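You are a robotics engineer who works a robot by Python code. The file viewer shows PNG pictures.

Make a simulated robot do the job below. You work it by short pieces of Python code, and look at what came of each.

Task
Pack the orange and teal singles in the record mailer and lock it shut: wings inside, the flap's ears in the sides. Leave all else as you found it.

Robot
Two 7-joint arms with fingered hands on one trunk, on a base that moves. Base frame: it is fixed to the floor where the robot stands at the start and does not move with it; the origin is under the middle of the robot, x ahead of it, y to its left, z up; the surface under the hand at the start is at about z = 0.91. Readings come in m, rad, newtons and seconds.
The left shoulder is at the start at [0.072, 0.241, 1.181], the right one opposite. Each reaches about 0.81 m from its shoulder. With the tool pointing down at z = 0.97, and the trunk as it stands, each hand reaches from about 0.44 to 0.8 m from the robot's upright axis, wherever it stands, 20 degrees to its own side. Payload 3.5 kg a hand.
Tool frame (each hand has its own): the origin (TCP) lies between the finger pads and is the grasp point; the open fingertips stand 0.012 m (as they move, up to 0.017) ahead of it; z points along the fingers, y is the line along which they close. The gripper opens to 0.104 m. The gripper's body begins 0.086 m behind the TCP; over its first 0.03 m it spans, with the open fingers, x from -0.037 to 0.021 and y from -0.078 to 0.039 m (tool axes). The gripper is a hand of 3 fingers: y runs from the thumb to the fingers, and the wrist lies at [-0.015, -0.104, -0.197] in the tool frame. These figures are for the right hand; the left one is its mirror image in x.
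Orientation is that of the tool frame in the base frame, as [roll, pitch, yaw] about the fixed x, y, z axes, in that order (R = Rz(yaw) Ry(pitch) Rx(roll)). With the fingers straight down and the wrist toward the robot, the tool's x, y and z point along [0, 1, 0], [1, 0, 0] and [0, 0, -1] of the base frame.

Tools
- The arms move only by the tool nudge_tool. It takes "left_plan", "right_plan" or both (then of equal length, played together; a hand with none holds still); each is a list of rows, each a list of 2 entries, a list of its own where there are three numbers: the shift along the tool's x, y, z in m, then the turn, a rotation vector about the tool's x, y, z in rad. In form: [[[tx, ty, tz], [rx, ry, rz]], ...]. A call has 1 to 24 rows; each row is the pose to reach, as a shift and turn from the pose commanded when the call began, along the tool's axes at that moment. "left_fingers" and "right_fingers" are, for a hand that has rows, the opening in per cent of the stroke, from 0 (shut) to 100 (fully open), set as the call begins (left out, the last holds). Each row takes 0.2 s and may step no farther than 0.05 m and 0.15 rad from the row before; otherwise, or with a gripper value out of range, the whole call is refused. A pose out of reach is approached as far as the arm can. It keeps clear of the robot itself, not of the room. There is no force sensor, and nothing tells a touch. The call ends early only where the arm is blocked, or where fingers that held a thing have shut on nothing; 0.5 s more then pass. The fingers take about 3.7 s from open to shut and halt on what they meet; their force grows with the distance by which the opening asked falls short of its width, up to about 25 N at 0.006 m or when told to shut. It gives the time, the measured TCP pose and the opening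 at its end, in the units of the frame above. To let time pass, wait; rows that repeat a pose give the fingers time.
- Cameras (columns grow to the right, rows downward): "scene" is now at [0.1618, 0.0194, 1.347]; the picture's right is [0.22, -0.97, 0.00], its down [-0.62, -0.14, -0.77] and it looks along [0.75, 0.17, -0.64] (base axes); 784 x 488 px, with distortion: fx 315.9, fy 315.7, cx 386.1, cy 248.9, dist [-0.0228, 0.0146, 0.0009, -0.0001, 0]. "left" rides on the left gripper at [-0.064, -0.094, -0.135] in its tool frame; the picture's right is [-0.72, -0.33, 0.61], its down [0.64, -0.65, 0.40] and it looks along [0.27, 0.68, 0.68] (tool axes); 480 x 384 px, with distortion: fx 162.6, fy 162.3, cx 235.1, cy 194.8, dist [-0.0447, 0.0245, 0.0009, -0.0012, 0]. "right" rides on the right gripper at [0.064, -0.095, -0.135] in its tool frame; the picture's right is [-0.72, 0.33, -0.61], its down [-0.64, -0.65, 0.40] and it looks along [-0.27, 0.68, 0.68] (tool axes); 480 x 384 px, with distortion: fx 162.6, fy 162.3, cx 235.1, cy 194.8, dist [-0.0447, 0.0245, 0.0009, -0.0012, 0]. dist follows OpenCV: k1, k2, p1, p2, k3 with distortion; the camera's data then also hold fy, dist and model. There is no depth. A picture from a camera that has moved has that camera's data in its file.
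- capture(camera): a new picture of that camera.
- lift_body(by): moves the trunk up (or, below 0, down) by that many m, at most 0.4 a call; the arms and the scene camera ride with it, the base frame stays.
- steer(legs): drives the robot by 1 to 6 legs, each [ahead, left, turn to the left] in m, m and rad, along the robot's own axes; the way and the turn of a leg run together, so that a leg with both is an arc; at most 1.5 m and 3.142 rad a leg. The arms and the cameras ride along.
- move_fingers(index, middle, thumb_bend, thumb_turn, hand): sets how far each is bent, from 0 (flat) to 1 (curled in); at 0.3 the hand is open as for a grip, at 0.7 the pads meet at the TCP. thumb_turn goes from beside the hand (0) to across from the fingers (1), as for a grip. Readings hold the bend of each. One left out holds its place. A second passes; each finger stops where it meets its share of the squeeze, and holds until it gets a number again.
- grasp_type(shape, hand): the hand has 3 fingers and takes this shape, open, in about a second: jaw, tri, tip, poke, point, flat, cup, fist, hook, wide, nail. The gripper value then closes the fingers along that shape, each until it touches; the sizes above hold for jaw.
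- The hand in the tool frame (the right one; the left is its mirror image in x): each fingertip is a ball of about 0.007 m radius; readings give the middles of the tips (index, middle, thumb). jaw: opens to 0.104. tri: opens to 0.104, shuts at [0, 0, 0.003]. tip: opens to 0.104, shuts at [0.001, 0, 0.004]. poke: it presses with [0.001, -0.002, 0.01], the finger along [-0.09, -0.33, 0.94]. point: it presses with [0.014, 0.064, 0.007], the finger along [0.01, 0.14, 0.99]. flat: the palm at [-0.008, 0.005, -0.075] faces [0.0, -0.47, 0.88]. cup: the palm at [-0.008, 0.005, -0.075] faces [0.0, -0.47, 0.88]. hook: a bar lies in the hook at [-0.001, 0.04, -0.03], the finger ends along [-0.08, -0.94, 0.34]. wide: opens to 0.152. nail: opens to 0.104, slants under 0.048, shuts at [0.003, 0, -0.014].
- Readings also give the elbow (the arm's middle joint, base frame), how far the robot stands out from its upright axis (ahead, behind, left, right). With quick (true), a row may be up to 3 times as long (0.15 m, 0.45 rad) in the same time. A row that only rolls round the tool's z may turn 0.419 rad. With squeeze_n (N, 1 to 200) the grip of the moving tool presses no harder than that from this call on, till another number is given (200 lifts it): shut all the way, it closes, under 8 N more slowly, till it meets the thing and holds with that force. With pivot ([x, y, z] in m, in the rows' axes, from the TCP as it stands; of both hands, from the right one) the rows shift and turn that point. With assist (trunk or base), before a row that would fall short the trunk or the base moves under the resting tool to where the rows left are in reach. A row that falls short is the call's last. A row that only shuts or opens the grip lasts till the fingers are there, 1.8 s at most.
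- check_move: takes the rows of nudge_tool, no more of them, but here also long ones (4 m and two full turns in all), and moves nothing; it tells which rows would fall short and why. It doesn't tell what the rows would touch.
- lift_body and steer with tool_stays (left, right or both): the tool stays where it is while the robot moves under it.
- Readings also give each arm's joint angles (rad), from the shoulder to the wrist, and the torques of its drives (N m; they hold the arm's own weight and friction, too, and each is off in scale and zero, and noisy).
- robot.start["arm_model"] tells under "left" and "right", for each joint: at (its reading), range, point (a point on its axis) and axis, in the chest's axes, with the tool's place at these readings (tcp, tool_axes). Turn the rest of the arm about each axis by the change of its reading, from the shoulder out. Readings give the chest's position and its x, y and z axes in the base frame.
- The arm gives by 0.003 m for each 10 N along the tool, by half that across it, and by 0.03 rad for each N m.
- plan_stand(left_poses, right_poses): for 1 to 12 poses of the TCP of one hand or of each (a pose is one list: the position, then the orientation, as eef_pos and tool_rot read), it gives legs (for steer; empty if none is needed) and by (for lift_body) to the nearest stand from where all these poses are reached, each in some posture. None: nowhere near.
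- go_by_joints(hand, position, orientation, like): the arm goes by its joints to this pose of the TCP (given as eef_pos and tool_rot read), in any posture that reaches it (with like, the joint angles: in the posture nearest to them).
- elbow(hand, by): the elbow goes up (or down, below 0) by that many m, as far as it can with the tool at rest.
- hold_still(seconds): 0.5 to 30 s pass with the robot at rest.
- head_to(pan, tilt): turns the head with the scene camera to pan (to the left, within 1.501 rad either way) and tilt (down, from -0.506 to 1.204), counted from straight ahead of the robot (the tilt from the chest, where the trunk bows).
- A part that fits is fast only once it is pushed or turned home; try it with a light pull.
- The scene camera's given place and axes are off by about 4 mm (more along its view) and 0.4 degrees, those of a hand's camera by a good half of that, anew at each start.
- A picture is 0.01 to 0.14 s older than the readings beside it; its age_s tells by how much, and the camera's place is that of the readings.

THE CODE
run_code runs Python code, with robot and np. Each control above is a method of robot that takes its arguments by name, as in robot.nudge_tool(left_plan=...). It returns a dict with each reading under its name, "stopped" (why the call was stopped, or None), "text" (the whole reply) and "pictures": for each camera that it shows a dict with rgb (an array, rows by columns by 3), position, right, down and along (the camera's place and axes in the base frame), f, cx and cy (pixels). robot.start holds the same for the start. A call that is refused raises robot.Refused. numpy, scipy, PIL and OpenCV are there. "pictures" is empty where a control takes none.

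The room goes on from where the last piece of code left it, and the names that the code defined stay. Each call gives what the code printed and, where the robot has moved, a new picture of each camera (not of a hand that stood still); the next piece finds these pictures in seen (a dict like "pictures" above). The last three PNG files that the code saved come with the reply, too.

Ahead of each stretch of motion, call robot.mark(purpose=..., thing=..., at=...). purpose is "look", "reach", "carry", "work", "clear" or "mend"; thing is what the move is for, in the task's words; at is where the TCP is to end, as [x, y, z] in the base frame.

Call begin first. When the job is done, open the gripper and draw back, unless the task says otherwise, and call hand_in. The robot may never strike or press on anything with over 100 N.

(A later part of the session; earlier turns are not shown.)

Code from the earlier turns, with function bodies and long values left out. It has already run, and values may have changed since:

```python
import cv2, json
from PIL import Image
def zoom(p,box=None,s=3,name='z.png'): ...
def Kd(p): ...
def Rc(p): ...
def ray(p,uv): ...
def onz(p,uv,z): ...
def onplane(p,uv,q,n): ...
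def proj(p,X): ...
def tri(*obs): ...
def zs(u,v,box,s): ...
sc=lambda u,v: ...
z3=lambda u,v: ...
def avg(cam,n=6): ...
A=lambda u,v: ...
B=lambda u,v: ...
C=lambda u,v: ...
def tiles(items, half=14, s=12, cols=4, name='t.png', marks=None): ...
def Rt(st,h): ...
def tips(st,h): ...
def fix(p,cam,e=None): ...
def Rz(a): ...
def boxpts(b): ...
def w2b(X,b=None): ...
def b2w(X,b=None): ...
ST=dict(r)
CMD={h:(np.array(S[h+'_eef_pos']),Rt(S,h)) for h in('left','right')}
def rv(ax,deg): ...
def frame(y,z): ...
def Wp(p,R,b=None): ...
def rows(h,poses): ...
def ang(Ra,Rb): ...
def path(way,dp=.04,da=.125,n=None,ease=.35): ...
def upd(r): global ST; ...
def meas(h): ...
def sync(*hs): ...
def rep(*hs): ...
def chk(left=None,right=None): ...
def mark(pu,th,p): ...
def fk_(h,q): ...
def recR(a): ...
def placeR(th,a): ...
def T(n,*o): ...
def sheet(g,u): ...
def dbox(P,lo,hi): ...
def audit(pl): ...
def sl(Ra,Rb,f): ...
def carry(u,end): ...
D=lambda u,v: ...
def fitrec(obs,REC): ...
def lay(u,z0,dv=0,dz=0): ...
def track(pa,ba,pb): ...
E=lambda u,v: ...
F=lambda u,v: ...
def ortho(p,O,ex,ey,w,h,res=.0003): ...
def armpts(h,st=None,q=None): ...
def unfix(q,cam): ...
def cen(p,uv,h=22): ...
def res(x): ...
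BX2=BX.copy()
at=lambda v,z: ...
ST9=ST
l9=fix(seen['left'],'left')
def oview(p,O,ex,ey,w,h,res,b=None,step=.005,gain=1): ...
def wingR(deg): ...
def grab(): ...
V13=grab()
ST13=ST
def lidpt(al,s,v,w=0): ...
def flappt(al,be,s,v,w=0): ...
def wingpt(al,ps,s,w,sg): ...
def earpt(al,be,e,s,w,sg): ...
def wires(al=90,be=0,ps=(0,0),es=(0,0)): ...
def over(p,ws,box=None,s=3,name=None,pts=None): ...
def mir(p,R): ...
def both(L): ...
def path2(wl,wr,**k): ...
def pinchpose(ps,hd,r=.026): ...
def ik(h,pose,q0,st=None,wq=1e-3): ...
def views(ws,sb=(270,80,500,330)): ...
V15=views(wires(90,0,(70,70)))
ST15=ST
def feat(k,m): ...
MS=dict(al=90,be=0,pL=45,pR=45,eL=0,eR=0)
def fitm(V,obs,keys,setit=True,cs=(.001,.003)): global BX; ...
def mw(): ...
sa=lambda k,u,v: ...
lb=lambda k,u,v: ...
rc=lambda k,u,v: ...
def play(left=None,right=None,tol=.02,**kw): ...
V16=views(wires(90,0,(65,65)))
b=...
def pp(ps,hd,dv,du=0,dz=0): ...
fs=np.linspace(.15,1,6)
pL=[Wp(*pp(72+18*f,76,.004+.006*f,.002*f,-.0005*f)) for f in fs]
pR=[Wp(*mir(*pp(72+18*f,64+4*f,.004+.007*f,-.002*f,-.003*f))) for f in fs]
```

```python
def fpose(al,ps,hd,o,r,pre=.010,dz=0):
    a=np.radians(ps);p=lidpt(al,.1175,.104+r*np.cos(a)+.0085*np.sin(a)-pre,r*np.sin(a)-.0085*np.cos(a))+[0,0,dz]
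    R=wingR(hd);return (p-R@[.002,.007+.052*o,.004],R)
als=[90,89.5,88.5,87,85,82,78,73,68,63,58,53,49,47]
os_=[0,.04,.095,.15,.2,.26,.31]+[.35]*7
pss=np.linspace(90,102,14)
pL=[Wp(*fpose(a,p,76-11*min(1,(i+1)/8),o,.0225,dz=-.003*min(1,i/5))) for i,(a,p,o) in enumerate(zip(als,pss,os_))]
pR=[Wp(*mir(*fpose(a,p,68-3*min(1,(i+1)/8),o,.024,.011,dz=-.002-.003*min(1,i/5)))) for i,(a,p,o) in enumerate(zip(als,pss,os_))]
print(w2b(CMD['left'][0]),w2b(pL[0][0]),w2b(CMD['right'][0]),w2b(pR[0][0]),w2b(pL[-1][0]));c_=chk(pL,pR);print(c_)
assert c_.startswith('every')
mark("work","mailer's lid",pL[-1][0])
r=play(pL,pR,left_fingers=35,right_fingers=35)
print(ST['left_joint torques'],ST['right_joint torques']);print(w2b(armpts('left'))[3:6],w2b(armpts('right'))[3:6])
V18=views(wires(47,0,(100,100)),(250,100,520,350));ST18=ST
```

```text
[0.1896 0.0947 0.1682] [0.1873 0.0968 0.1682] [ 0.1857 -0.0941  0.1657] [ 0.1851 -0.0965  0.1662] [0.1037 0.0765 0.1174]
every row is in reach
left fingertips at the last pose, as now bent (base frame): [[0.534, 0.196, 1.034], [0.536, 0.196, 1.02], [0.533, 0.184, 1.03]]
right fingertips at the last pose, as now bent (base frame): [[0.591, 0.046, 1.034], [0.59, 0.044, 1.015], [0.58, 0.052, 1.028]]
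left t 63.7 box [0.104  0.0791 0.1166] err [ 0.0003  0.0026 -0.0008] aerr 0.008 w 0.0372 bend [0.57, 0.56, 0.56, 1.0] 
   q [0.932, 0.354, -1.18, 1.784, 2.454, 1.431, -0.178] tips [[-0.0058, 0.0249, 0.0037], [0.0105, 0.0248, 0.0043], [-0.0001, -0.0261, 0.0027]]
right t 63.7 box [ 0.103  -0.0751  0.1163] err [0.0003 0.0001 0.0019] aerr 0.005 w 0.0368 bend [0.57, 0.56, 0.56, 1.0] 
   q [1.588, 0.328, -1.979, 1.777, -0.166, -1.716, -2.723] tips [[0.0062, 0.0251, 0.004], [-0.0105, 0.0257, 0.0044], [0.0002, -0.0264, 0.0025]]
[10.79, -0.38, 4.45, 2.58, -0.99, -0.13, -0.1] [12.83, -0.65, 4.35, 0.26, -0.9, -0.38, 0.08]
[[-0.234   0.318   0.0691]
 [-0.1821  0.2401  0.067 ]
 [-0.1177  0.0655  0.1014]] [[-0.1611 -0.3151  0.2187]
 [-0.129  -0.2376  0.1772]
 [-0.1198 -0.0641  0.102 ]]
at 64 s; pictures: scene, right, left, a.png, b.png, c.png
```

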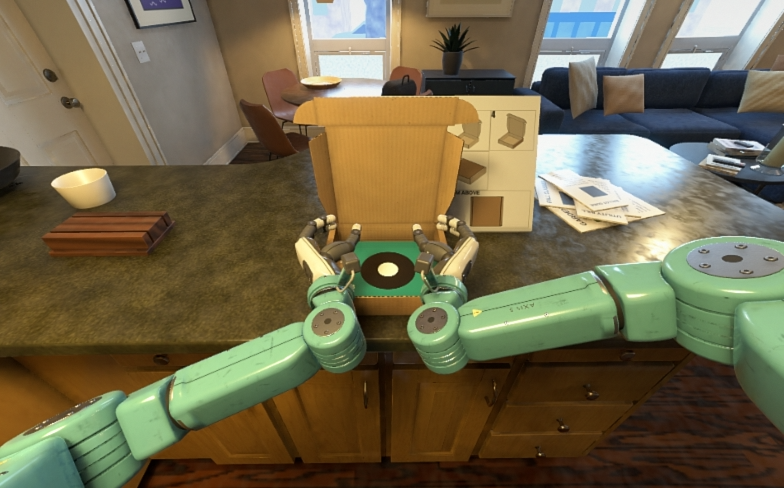

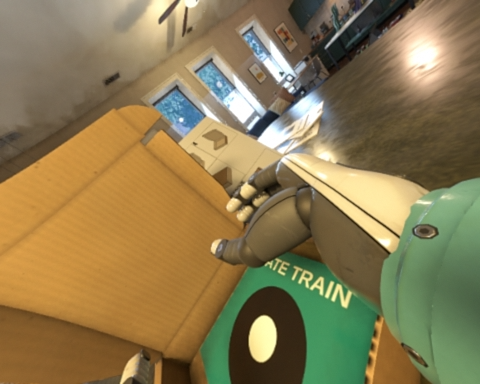

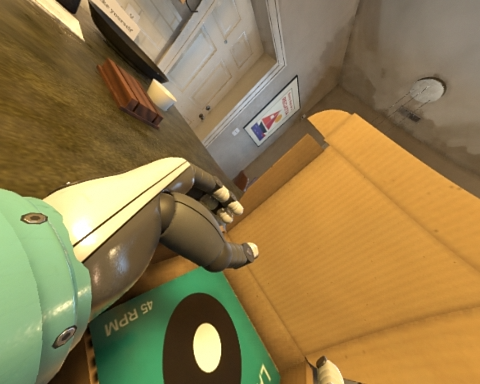

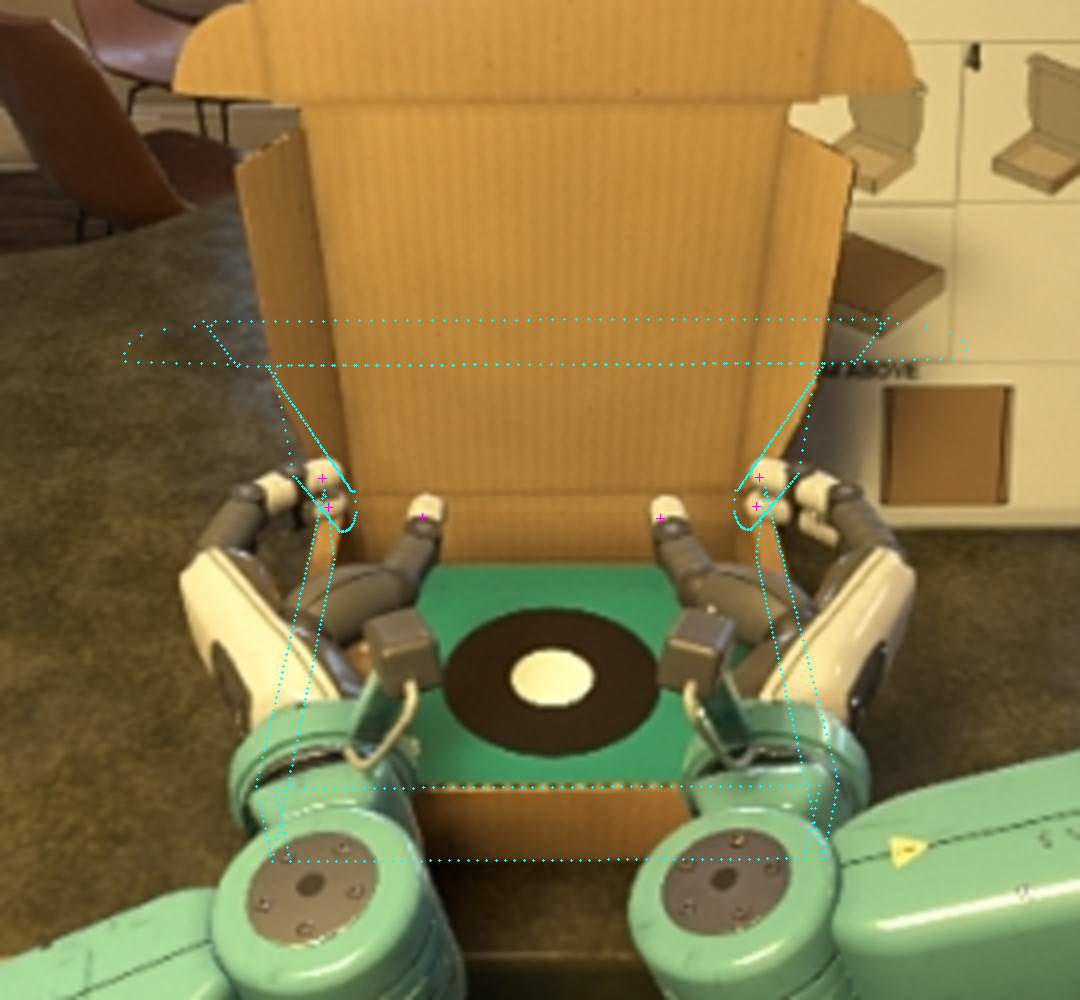

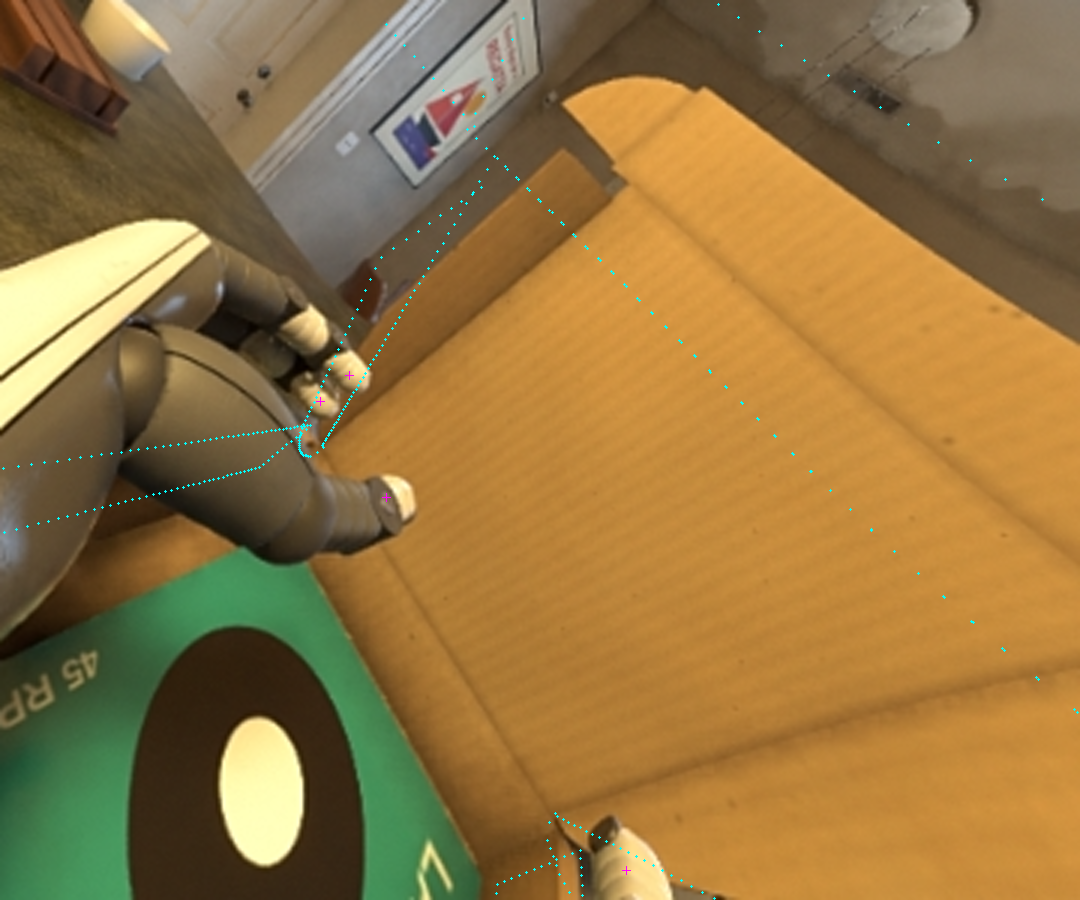

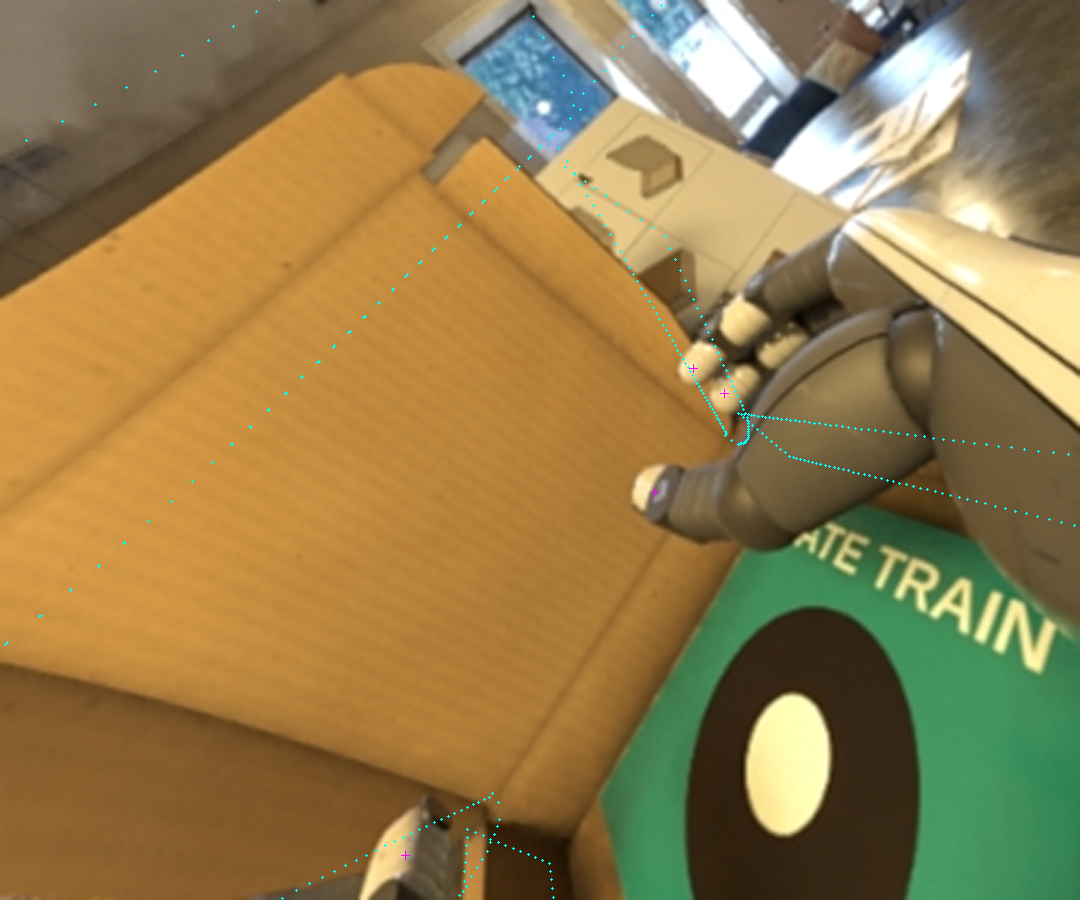

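```python
sa=lambda k,u,v:('scene',k,zs(u,v,(250,100),4))
MS.update(al=80)
b,m=fitm(V18,[sa('lidL',298,105),sa('lidR',790,103),sa('wtipL',235,168),sa('wtipR',856,164),sa('etipL',172,92),sa('etipR',916,87),
lb('wtipL',562,148),lb('lidL',628,181),lb('etipL',561,103),lb('flapL',706,86),lb('btR',580,851),rc('wtipR',488,137),rc('flapR',343,71),rc('etipR',487,97),rc('lidR',420,173)],['al','pL','pR'],setit=False)
```

```text
res [-0.2  0.2  0.1 -0.1 -0.2  0.4  0.   0.1  0.4  0.3 -0.9  0.3  0.2 -0.3  0.4  0.5  0.3  0.4 -0.6 -0.2 -0.1 -0.1 -0.1 -0.4  0.3  1.  -0.1 -0.5 -0.2
 -0.4]
cams [ 0.0003  0.0002  0.0003 -0.0001  0.0002  0.0006 -0.0001 -0.0009 -0.0001  0.0017 -0.0001  0.0003]
shift [-0.0016 -0.0022  0.    ] yaw 0.56 {'al': 84.7, 'be': 0.0, 'pL': 49.9, 'pR': 48.6, 'eL': 0.0, 'eR': 0.0}
at 64 s; pictures: none, as the robot has not moved
```

```python
BX=b.copy();MS.update(m)
def wp2(al,ps,hd,pit,r=.0235,s=.177,dv=0,dz=0):
    a=np.radians(ps);R=rv([0,1,0],al-90)@rv([np.cos(a),np.sin(a),0],pit)@wingR(hd)
    return (wingpt(al,ps,s,r,1)+[.0005,-dv,dz]-R@[0,0,.003],R)
L,Rr=both([wp2(84.7,49,54,26,r=.075,s=.17),wp2(84.7,49,52,28)])
pL,pR=path2([CMD['left']]+L,[CMD['right']]+Rr,dp=.03,da=.12)
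fold=[wp2(84.7,49+40*f,52+16*f,28,dv=.011*f) for f in(.1,.25,.42,.6,.78,.92,1)]
als=[83.5,81,77,72,66,60,54,48,42,36,30,25,22,20]
down=[wp2(a,89,68-2*(84.7-a)/65,28+42*(84.7-a)/64.7,dv=.011,dz=-.002*min(1,(i+1)/3)) for i,a in enumerate(als)]
fL,fR=both(fold+down);c_=chk(pL+fL[1::2]+fL[-1:],pR+fR[1::2]+fR[-1:]);print(len(pL),c_);assert c_.startswith('every')
mark("mend","mailer's wings",pL[-1][0])
play(pL,pR,left_fingers=22,right_fingers=22)
r=play([pL[-1]],[pR[-1]],left_fingers=0,right_fingers=0)
V19=views(mw(),(250,80,520,330));ST19=ST
```

```text
8 every row is in reach
left fingertips at the last pose, as now bent (base frame): [[0.467, 0.206, 1.003], [0.467, 0.206, 0.986], [0.464, 0.155, 0.996]]
right fingertips at the last pose, as now bent (base frame): [[0.552, -0.011, 1.004], [0.552, -0.012, 0.987], [0.515, 0.024, 0.997]]
left t 66.1 box [0.1784 0.1226 0.2244] err [-0.0014  0.0016 -0.0001] aerr 0.003 w 0.0223 bend [0.61, 0.61, 0.61, 1.0] 
   q [0.911, -0.157, -0.147, 1.73, 2.859, 1.229, -1.733] tips [[-0.006, 0.0167, 0.0047], [0.0115, 0.0182, 0.0042], [0.0003, -0.0192, 0.0032]]
right t 66.1 box [ 0.181  -0.122   0.2259] err [ 0.0013 -0.001   0.0014] aerr 0.003 w 0.0223 bend [0.61, 0.61, 0.62, 1.0] 
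   q [2.295, 0.396, -2.351, 1.7, 0.489, -0.92, -3.011] tips [[0.0063, 0.0184, 0.0037], [-0.011, 0.0193, 0.0042], [0.0003, -0.0198, 0.0025]]
left t 67.9 box [0.1783 0.1224 0.2246] err [-0.0015  0.0013  0.0001] aerr 0.005 w 0.0 bend [0.7, 0.71, 0.69, 1.0] 
   q [0.911, -0.159, -0.147, 1.73, 2.859, 1.229, -1.733] tips [[-0.005, 0.0047, 0.0041], [0.0114, 0.0042, 0.0041], [0.0, -0.0081, 0.0025]]
right t 67.9 box [ 0.1807 -0.122   0.2257] err [ 0.0009 -0.001   0.0012] aerr 0.003 w 0.0 bend [0.7, 0.7, 0.7, 1.0] 
   q [2.295, 0.396, -2.349, 1.702, 0.487, -0.922, -3.011] tips [[0.0061, 0.0045, 0.0033], [-0.0114, 0.0064, 0.0038], [0.0, -0.0072, 0.0016]]
at 68 s; pictures: scene, right, left, a.png, b.png, c.png
```

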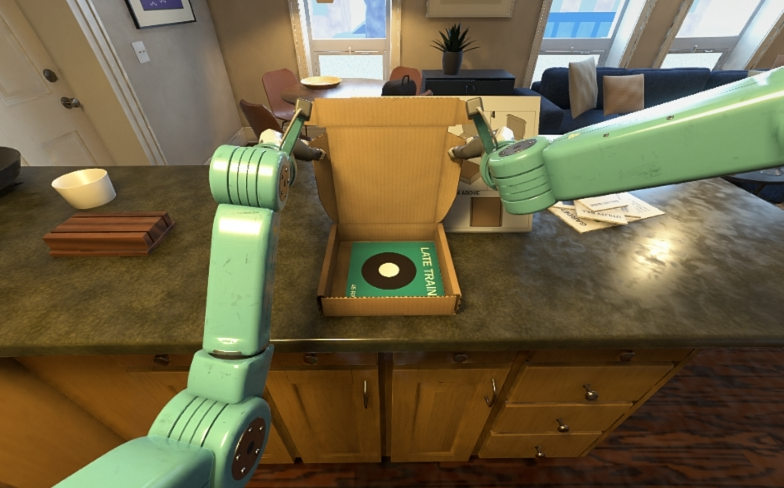

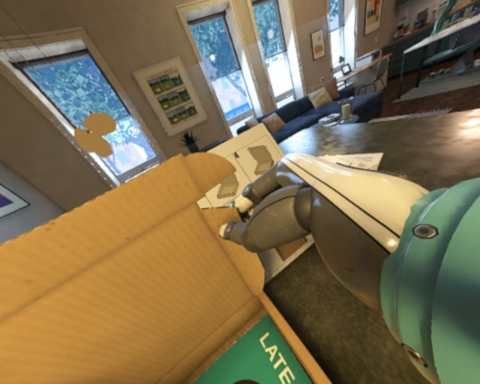

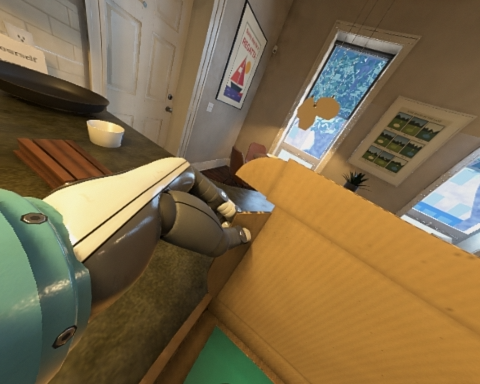

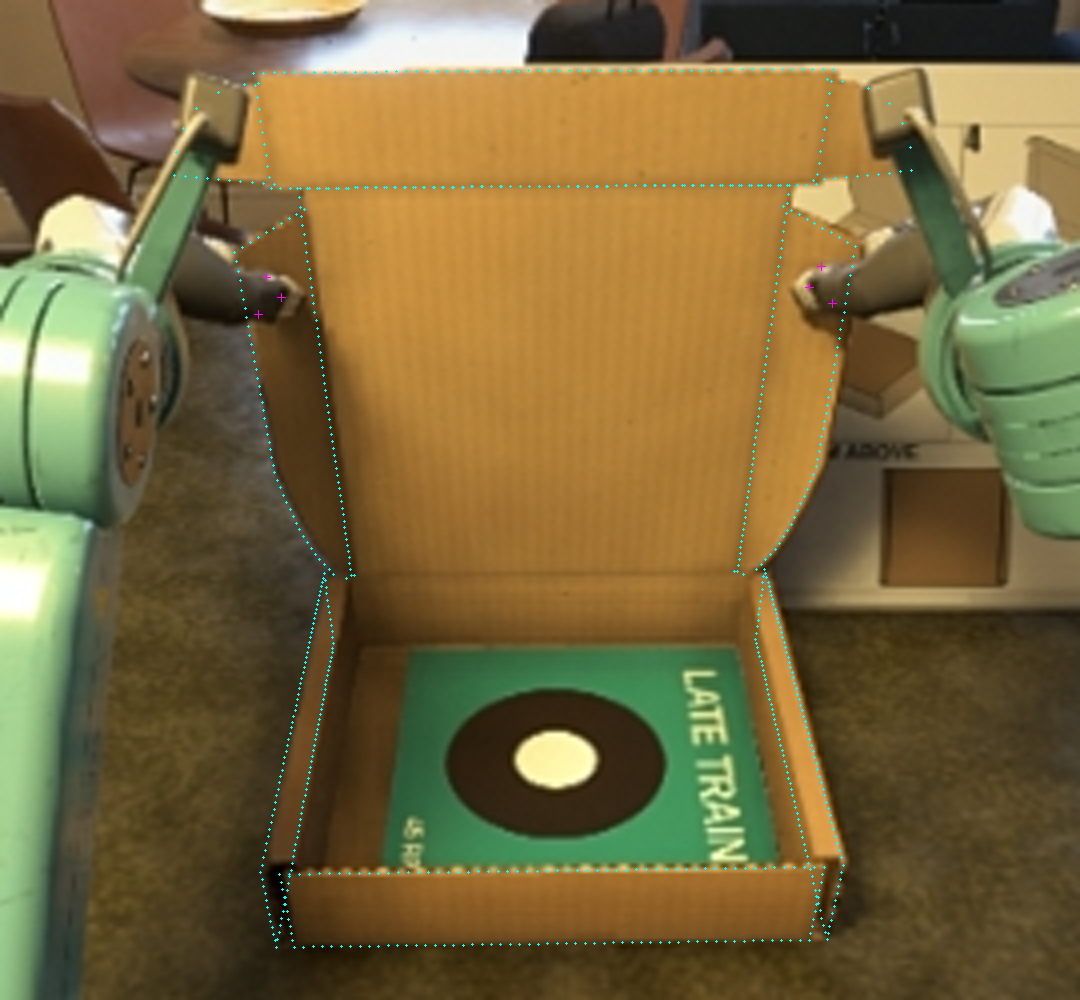

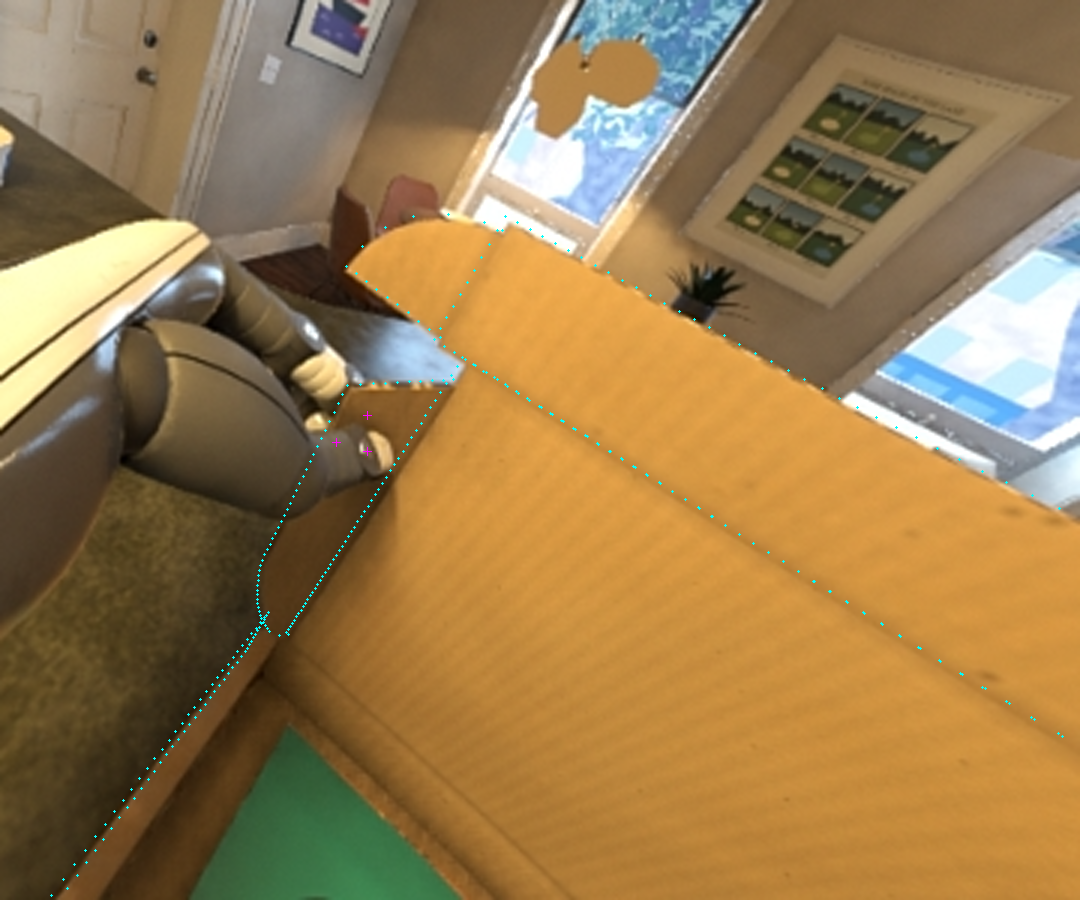

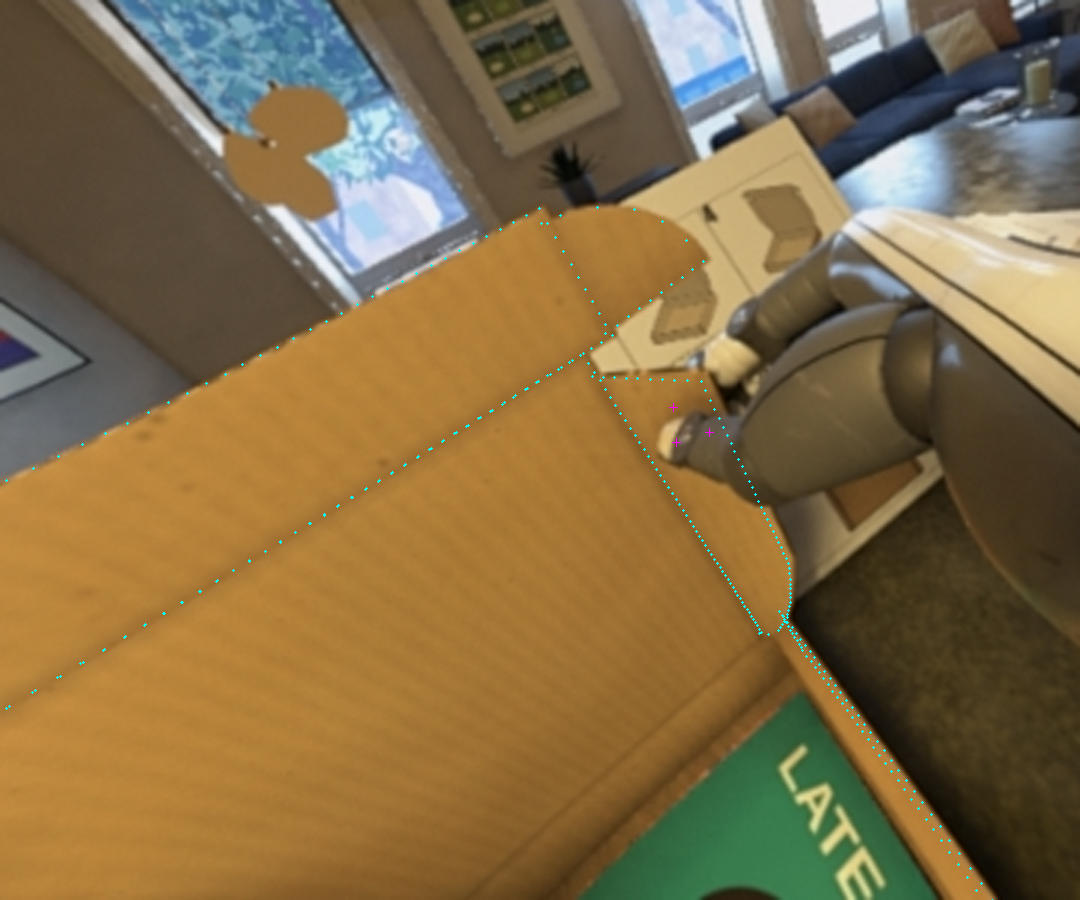

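```python
c_=chk(fL,fR);print(c_);assert c_.startswith('every')
mark("work","mailer's lid and wings",fL[-1][0])
r=play(fL[:13],fR[:13])
print(ST['left_joint torques'],ST['right_joint torques']);print(w2b(armpts('left'))[3:6],w2b(armpts('right'))[3:6])
V20=views(wires(60,0,(89,89)),(250,100,520,350));ST20=ST
```

```text
every row is in reach
left fingertips at the last pose, as now bent (base frame): [[0.467, 0.185, 1.001], [0.466, 0.185, 0.985], [0.465, 0.173, 0.996]]
right fingertips at the last pose, as now bent (base frame): [[0.538, 0.003, 1.004], [0.538, 0.002, 0.987], [0.528, 0.01, 0.997]]
left t 71.1 box [0.1027 0.1049 0.1906] err [-0.0018  0.0103  0.0017] aerr 0.038 w 0.0 bend [0.68, 0.69, 0.7, 1.0] 
   q [0.806, 0.058, -0.644, 1.95, 2.543, 1.548, -0.908] tips [[-0.0077, 0.0064, 0.005], [0.0119, 0.007, 0.005], [0.0002, -0.0069, 0.0023]]
right t 71.1 box [ 0.1037 -0.1045  0.1936] err [-0.0008 -0.01    0.0047] aerr 0.034 w 0.0 bend [0.68, 0.68, 0.7, 1.0] 
   q [2.236, 0.239, -2.306, 1.948, 0.579, -1.503, -2.52] tips [[0.007, 0.0065, 0.0058], [-0.0117, 0.0091, 0.0049], [-0.0001, -0.0046, 0.0027]]
[8.2, -9.05, -4.97, 3.28, 3.22, -2.4, -0.54] [9.45, -8.43, 7.54, 1.63, -2.22, 3.6, -0.44]
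[[-0.2428  0.2431  0.0448]
 [-0.1865  0.1859  0.093 ]
 [-0.116   0.0754  0.2296]] [[-0.1853 -0.2897  0.4005]
 [-0.1442 -0.2216  0.3512]
 [-0.1157 -0.0786  0.2305]]
at 71 s; pictures: scene, right, left, a.png, b.png, c.png
```

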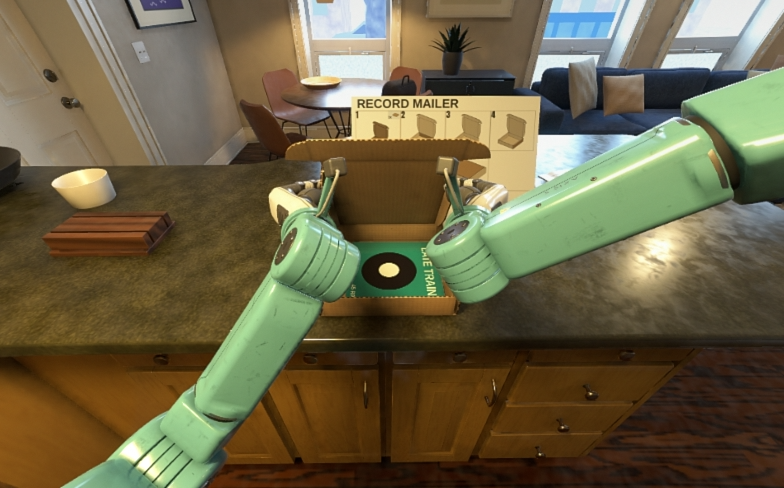

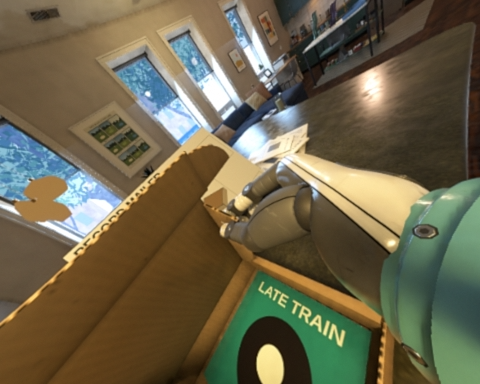

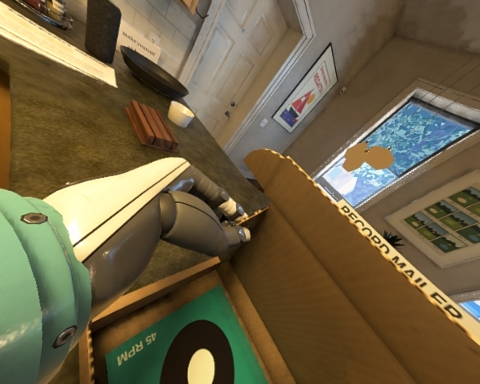

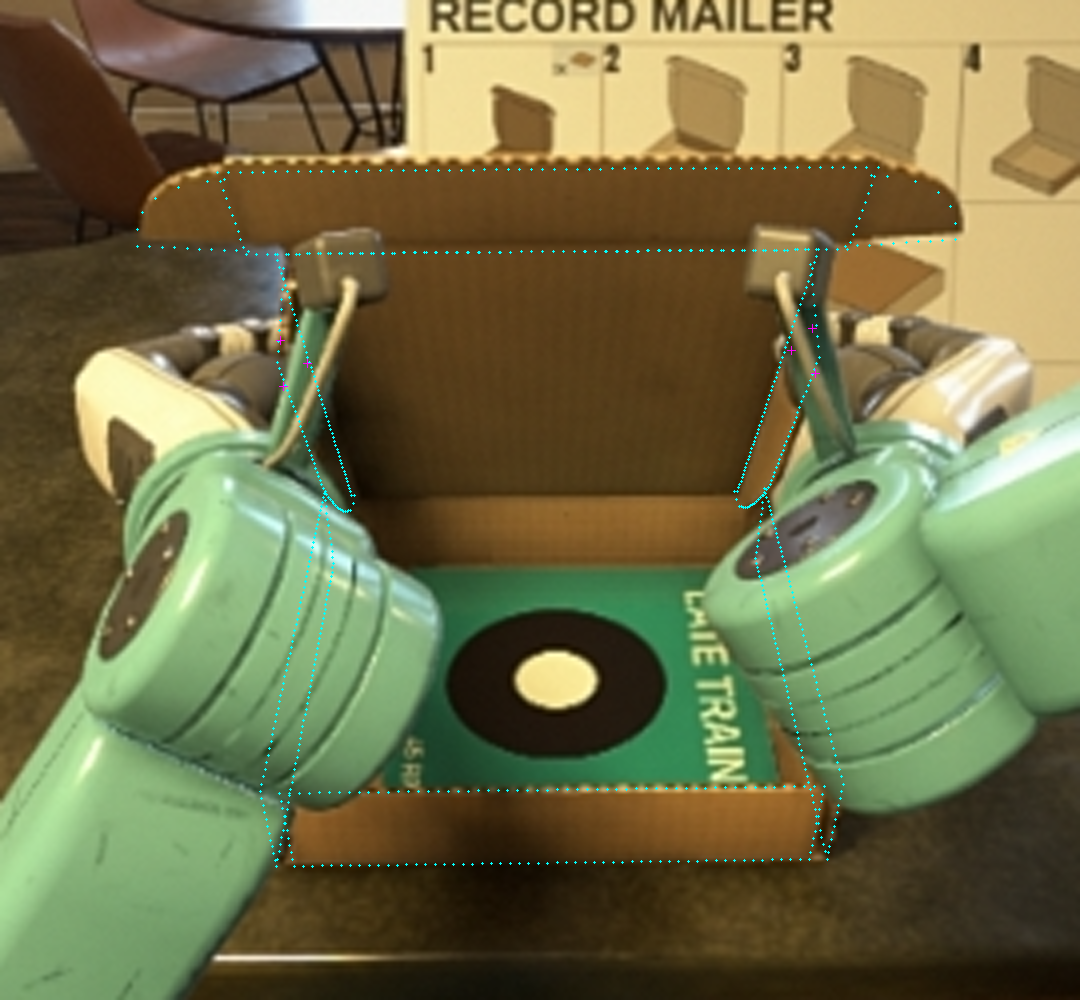

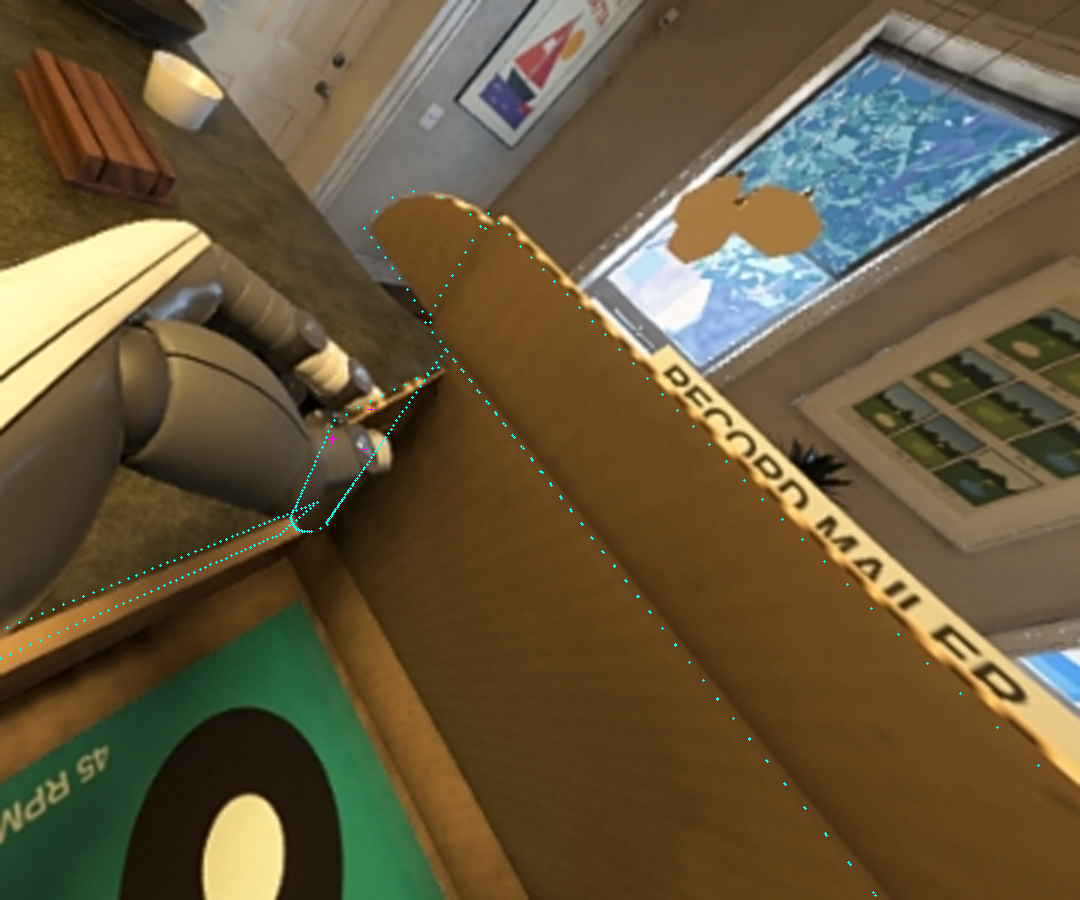

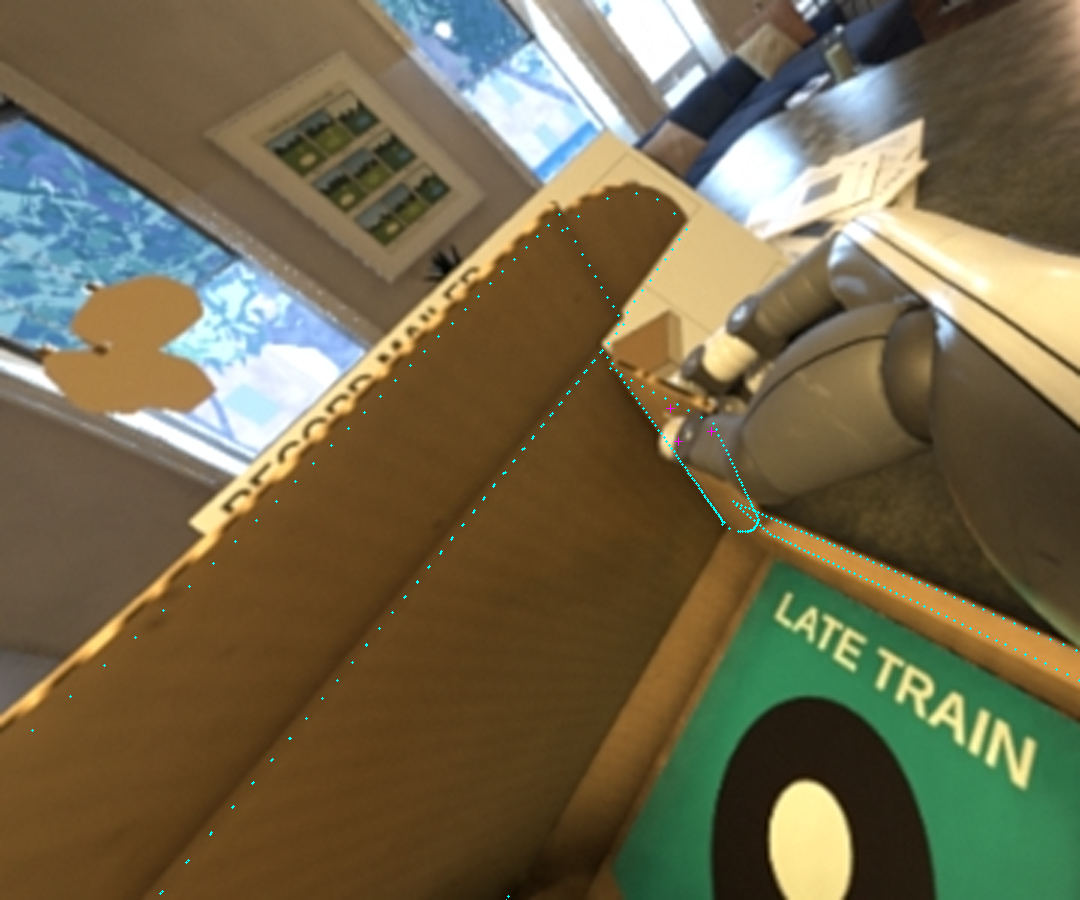

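```python
def off(pl,d): return [(p+Rz(BX[2])@np.array(d,float),R) for p,R in pl]
mark("work","mailer's lid and wings",fL[-1][0])
r=play(off(fL[13:],[0,-.001,0]),off(fR[13:],[0,.0015,-.002]))
print(ST['left_joint torques'],ST['right_joint torques']);print(w2b(armpts('left'))[3:6],w2b(armpts('right'))[3:6])
V21=views(wires(20,0,(89,89)),(250,150,520,400));ST21=ST
```

```text
left t 73.2 box [0.0378 0.1047 0.0867] err [-0.001   0.0111  0.0016] aerr 0.039 w 0.0 bend [0.66, 0.67, 0.7, 1.0] 
   q [0.44, 0.241, -0.852, 1.963, 2.08, 1.276, -0.401] tips [[-0.0074, 0.0082, 0.0052], [0.012, 0.0082, 0.0061], [0.0023, -0.0058, 0.0019]]
right t 73.2 box [ 0.0389 -0.1025  0.0874] err [ 0.0001 -0.0094  0.0043] aerr 0.041 w 0.0 bend [0.66, 0.67, 0.7, 1.0] 
   q [1.71, 0.241, -2.304, 1.96, -0.01, -1.993, -2.421] tips [[0.0073, 0.0092, 0.0053], [-0.0121, 0.0093, 0.0051], [-0.0001, -0.0046, 0.0027]]
[6.38, -6.07, -4.83, 5.54, 0.92, -3.93, -0.52] [9.2, -8.25, 4.22, 3.77, -1.74, 3.41, -0.48]
[[-0.3397  0.2969 -0.0095]
 [-0.2792  0.226  -0.0007]
 [-0.1823  0.0795  0.0698]] [[-0.1548 -0.289   0.2491]
 [-0.1448 -0.2201  0.1865]
 [-0.1822 -0.076   0.0696]]
at 73 s; pictures: scene, right, left, a.png, b.png, c.png
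```

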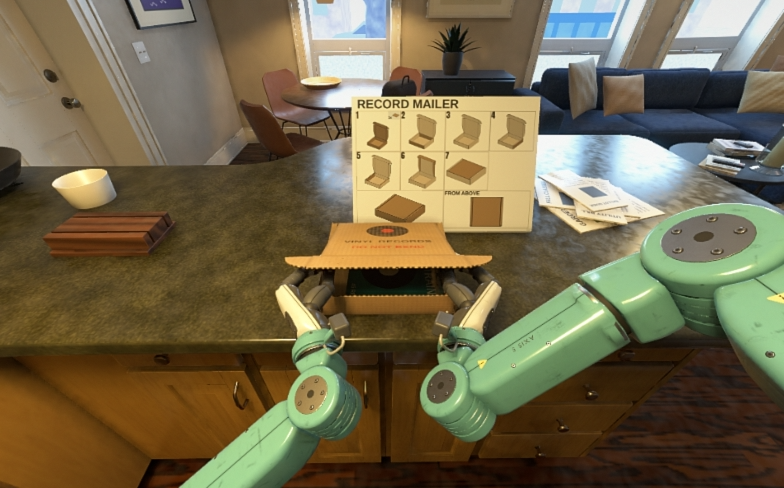

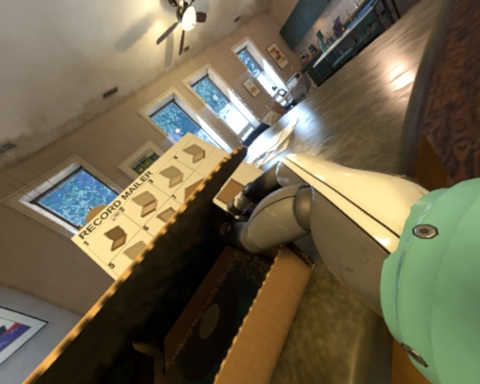

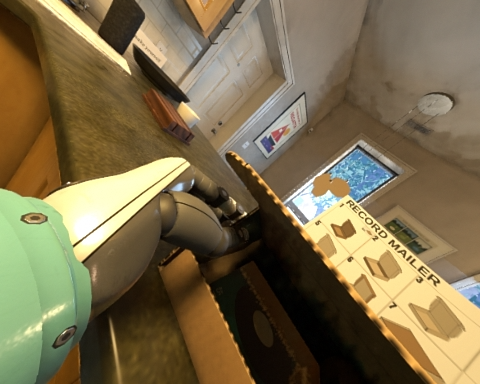

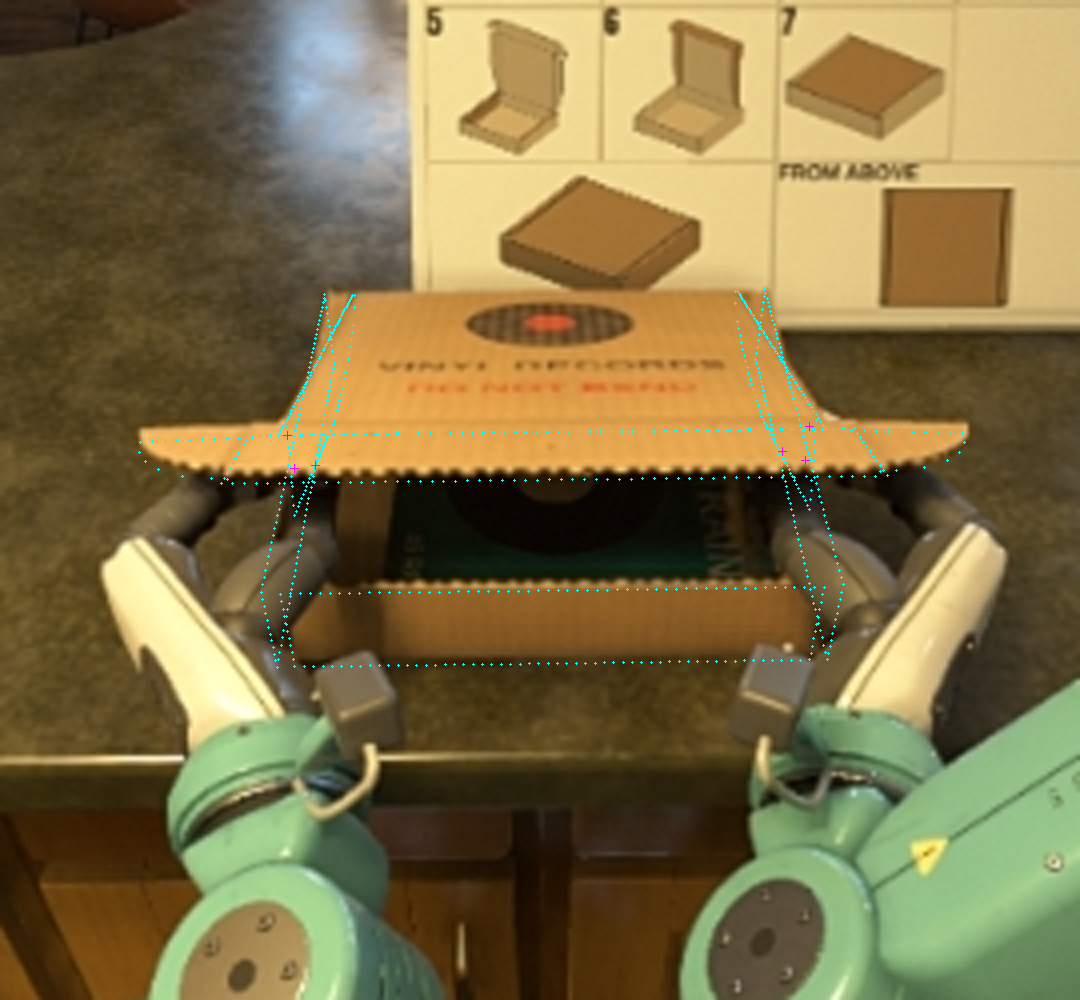

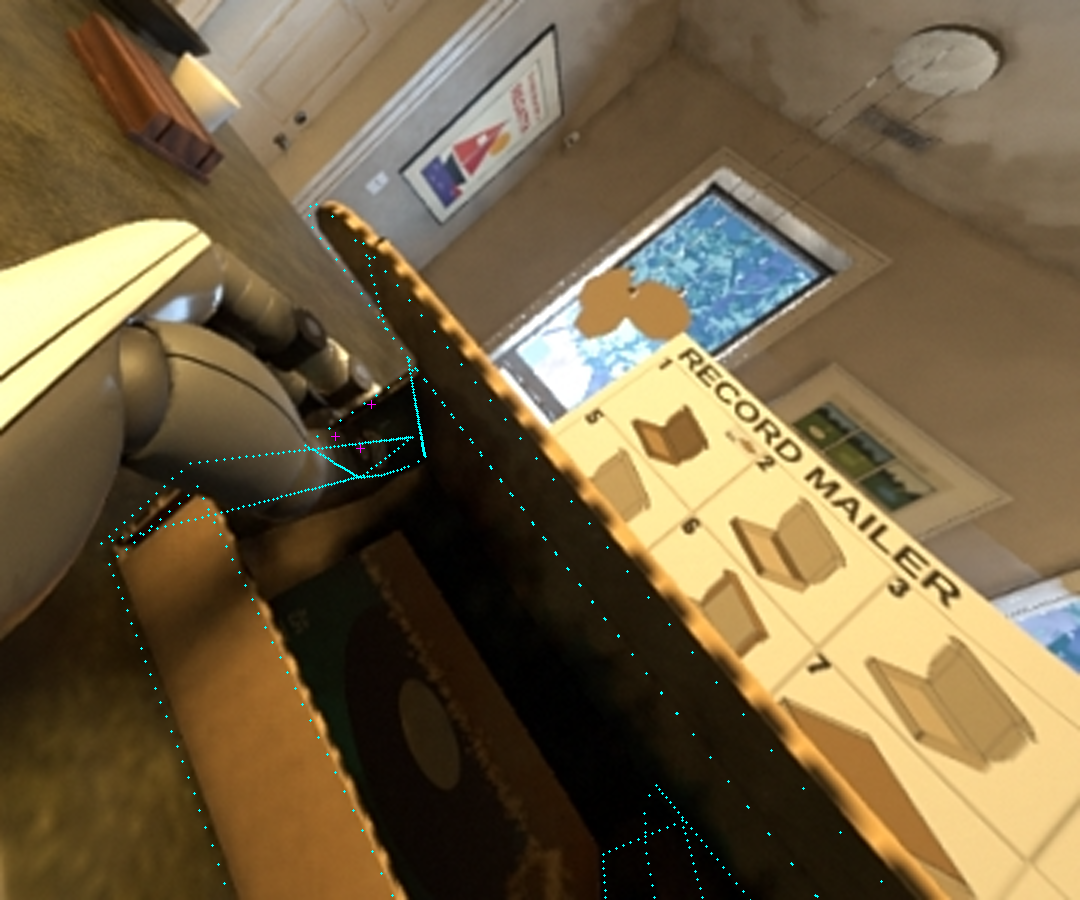

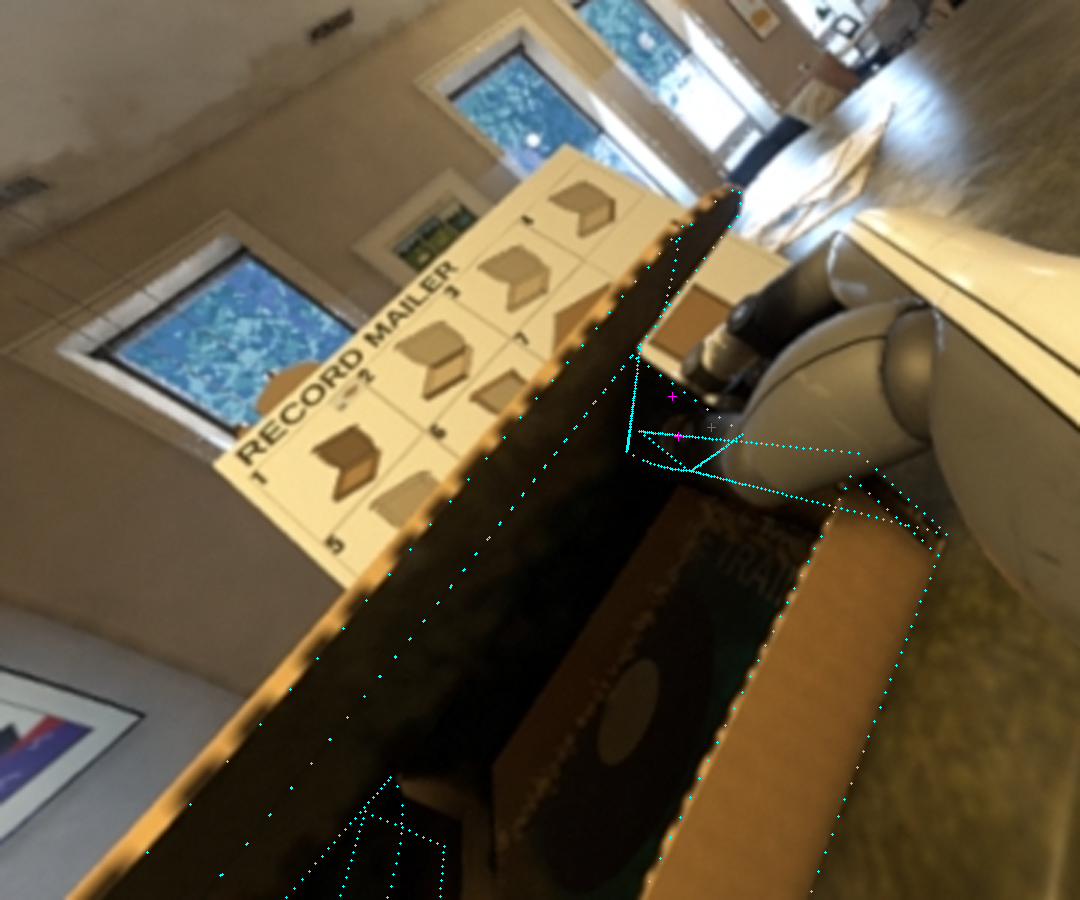

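```python
def tool_on_x(pic,st,h,uv,x):
    p,R=np.array(st[h+'_eef_pos']),Rt(st,h)
    return R.T@(onplane(pic,uv,p+R[:,0]*x,R[:,0])-p)
G=lambda u,v: zs(u,v,(100,70),4)
print('40%',ST13['left_fingertips'])
for n,uv,x in[('tip',(545,548),-.006),('DIP',(530,497),-.013),('PIP',(467,440),-.015),('MCP',(365,405),-.006),('mtip',(505,582),.011),('thIP',(595,735),-.010),('thMCP',(470,750),0),('thCMC',(290,590),0)]: print(n,tool_on_x(V13['left'],ST13,'left',G(*uv),x))
p,R=np.array(ST13['left_eef_pos']),Rt(ST13,'left')
def side(pic,st,h,x=-.005):
    p,R=np.array(st[h+'_eef_pos']),Rt(st,h)
    im=np.ascontiguousarray(ortho(pic,p+R@[x,.085,-.14],R[:,2],-R[:,1],.165,.17,.0003))
    for y in np.arange(-8,9)*.01:
        cv2.putText(im,'%d'%round(y*1e3),(0,int((.085-y)/.0003)+4),0,.38,(0,255,255))
        for z in np.arange(-13,3)*.01: cv2.circle(im,(int((z+.14)/.0003),int((.085-y)/.0003)),1,(0,255,255),-1)
    for z in np.arange(-12,3,2)*.01: cv2.putText(im,'%d'%round(z*1e3),(int((z+.14)/.0003)-12,10),0,.38,(0,255,255))
    print('cam in tool',R.T@(pic['position']-p));return im
ims=[side(V13['scene'],ST13,'left'),side(l9,ST9,'right',.005),side(V15['scene'],ST15,'left'),side(V18['scene'],ST18,'left')]
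Image.fromarray(np.vstack([np.hstack(ims[:2]),np.hstack(ims[2:])])).save('a.png')
```

```text
40% [[-0.0056, 0.0274, 0.0047], [0.011, 0.0285, 0.004], [-0.0003, -0.0276, 0.0034]]
tip [-0.006   0.0279  0.0026]
DIP [-0.013   0.0378 -0.0076]
PIP [-0.015   0.0422 -0.0348]
MCP [-0.006   0.046  -0.0614]
mtip [0.011  0.0284 0.0031]
thIP [-0.01   -0.0412 -0.0232]
thMCP [-0.     -0.0428 -0.0493]
thCMC [-0.     -0.0204 -0.083 ]
cam in tool [-0.458  -0.1186 -0.0377]
cam in tool [ 0.2952 -0.0974  0.0274]
cam in tool [-0.273  -0.3564 -0.4301]
cam in tool [-0.3233 -0.2657 -0.3835]
at 73 s; pictures: a.png
```

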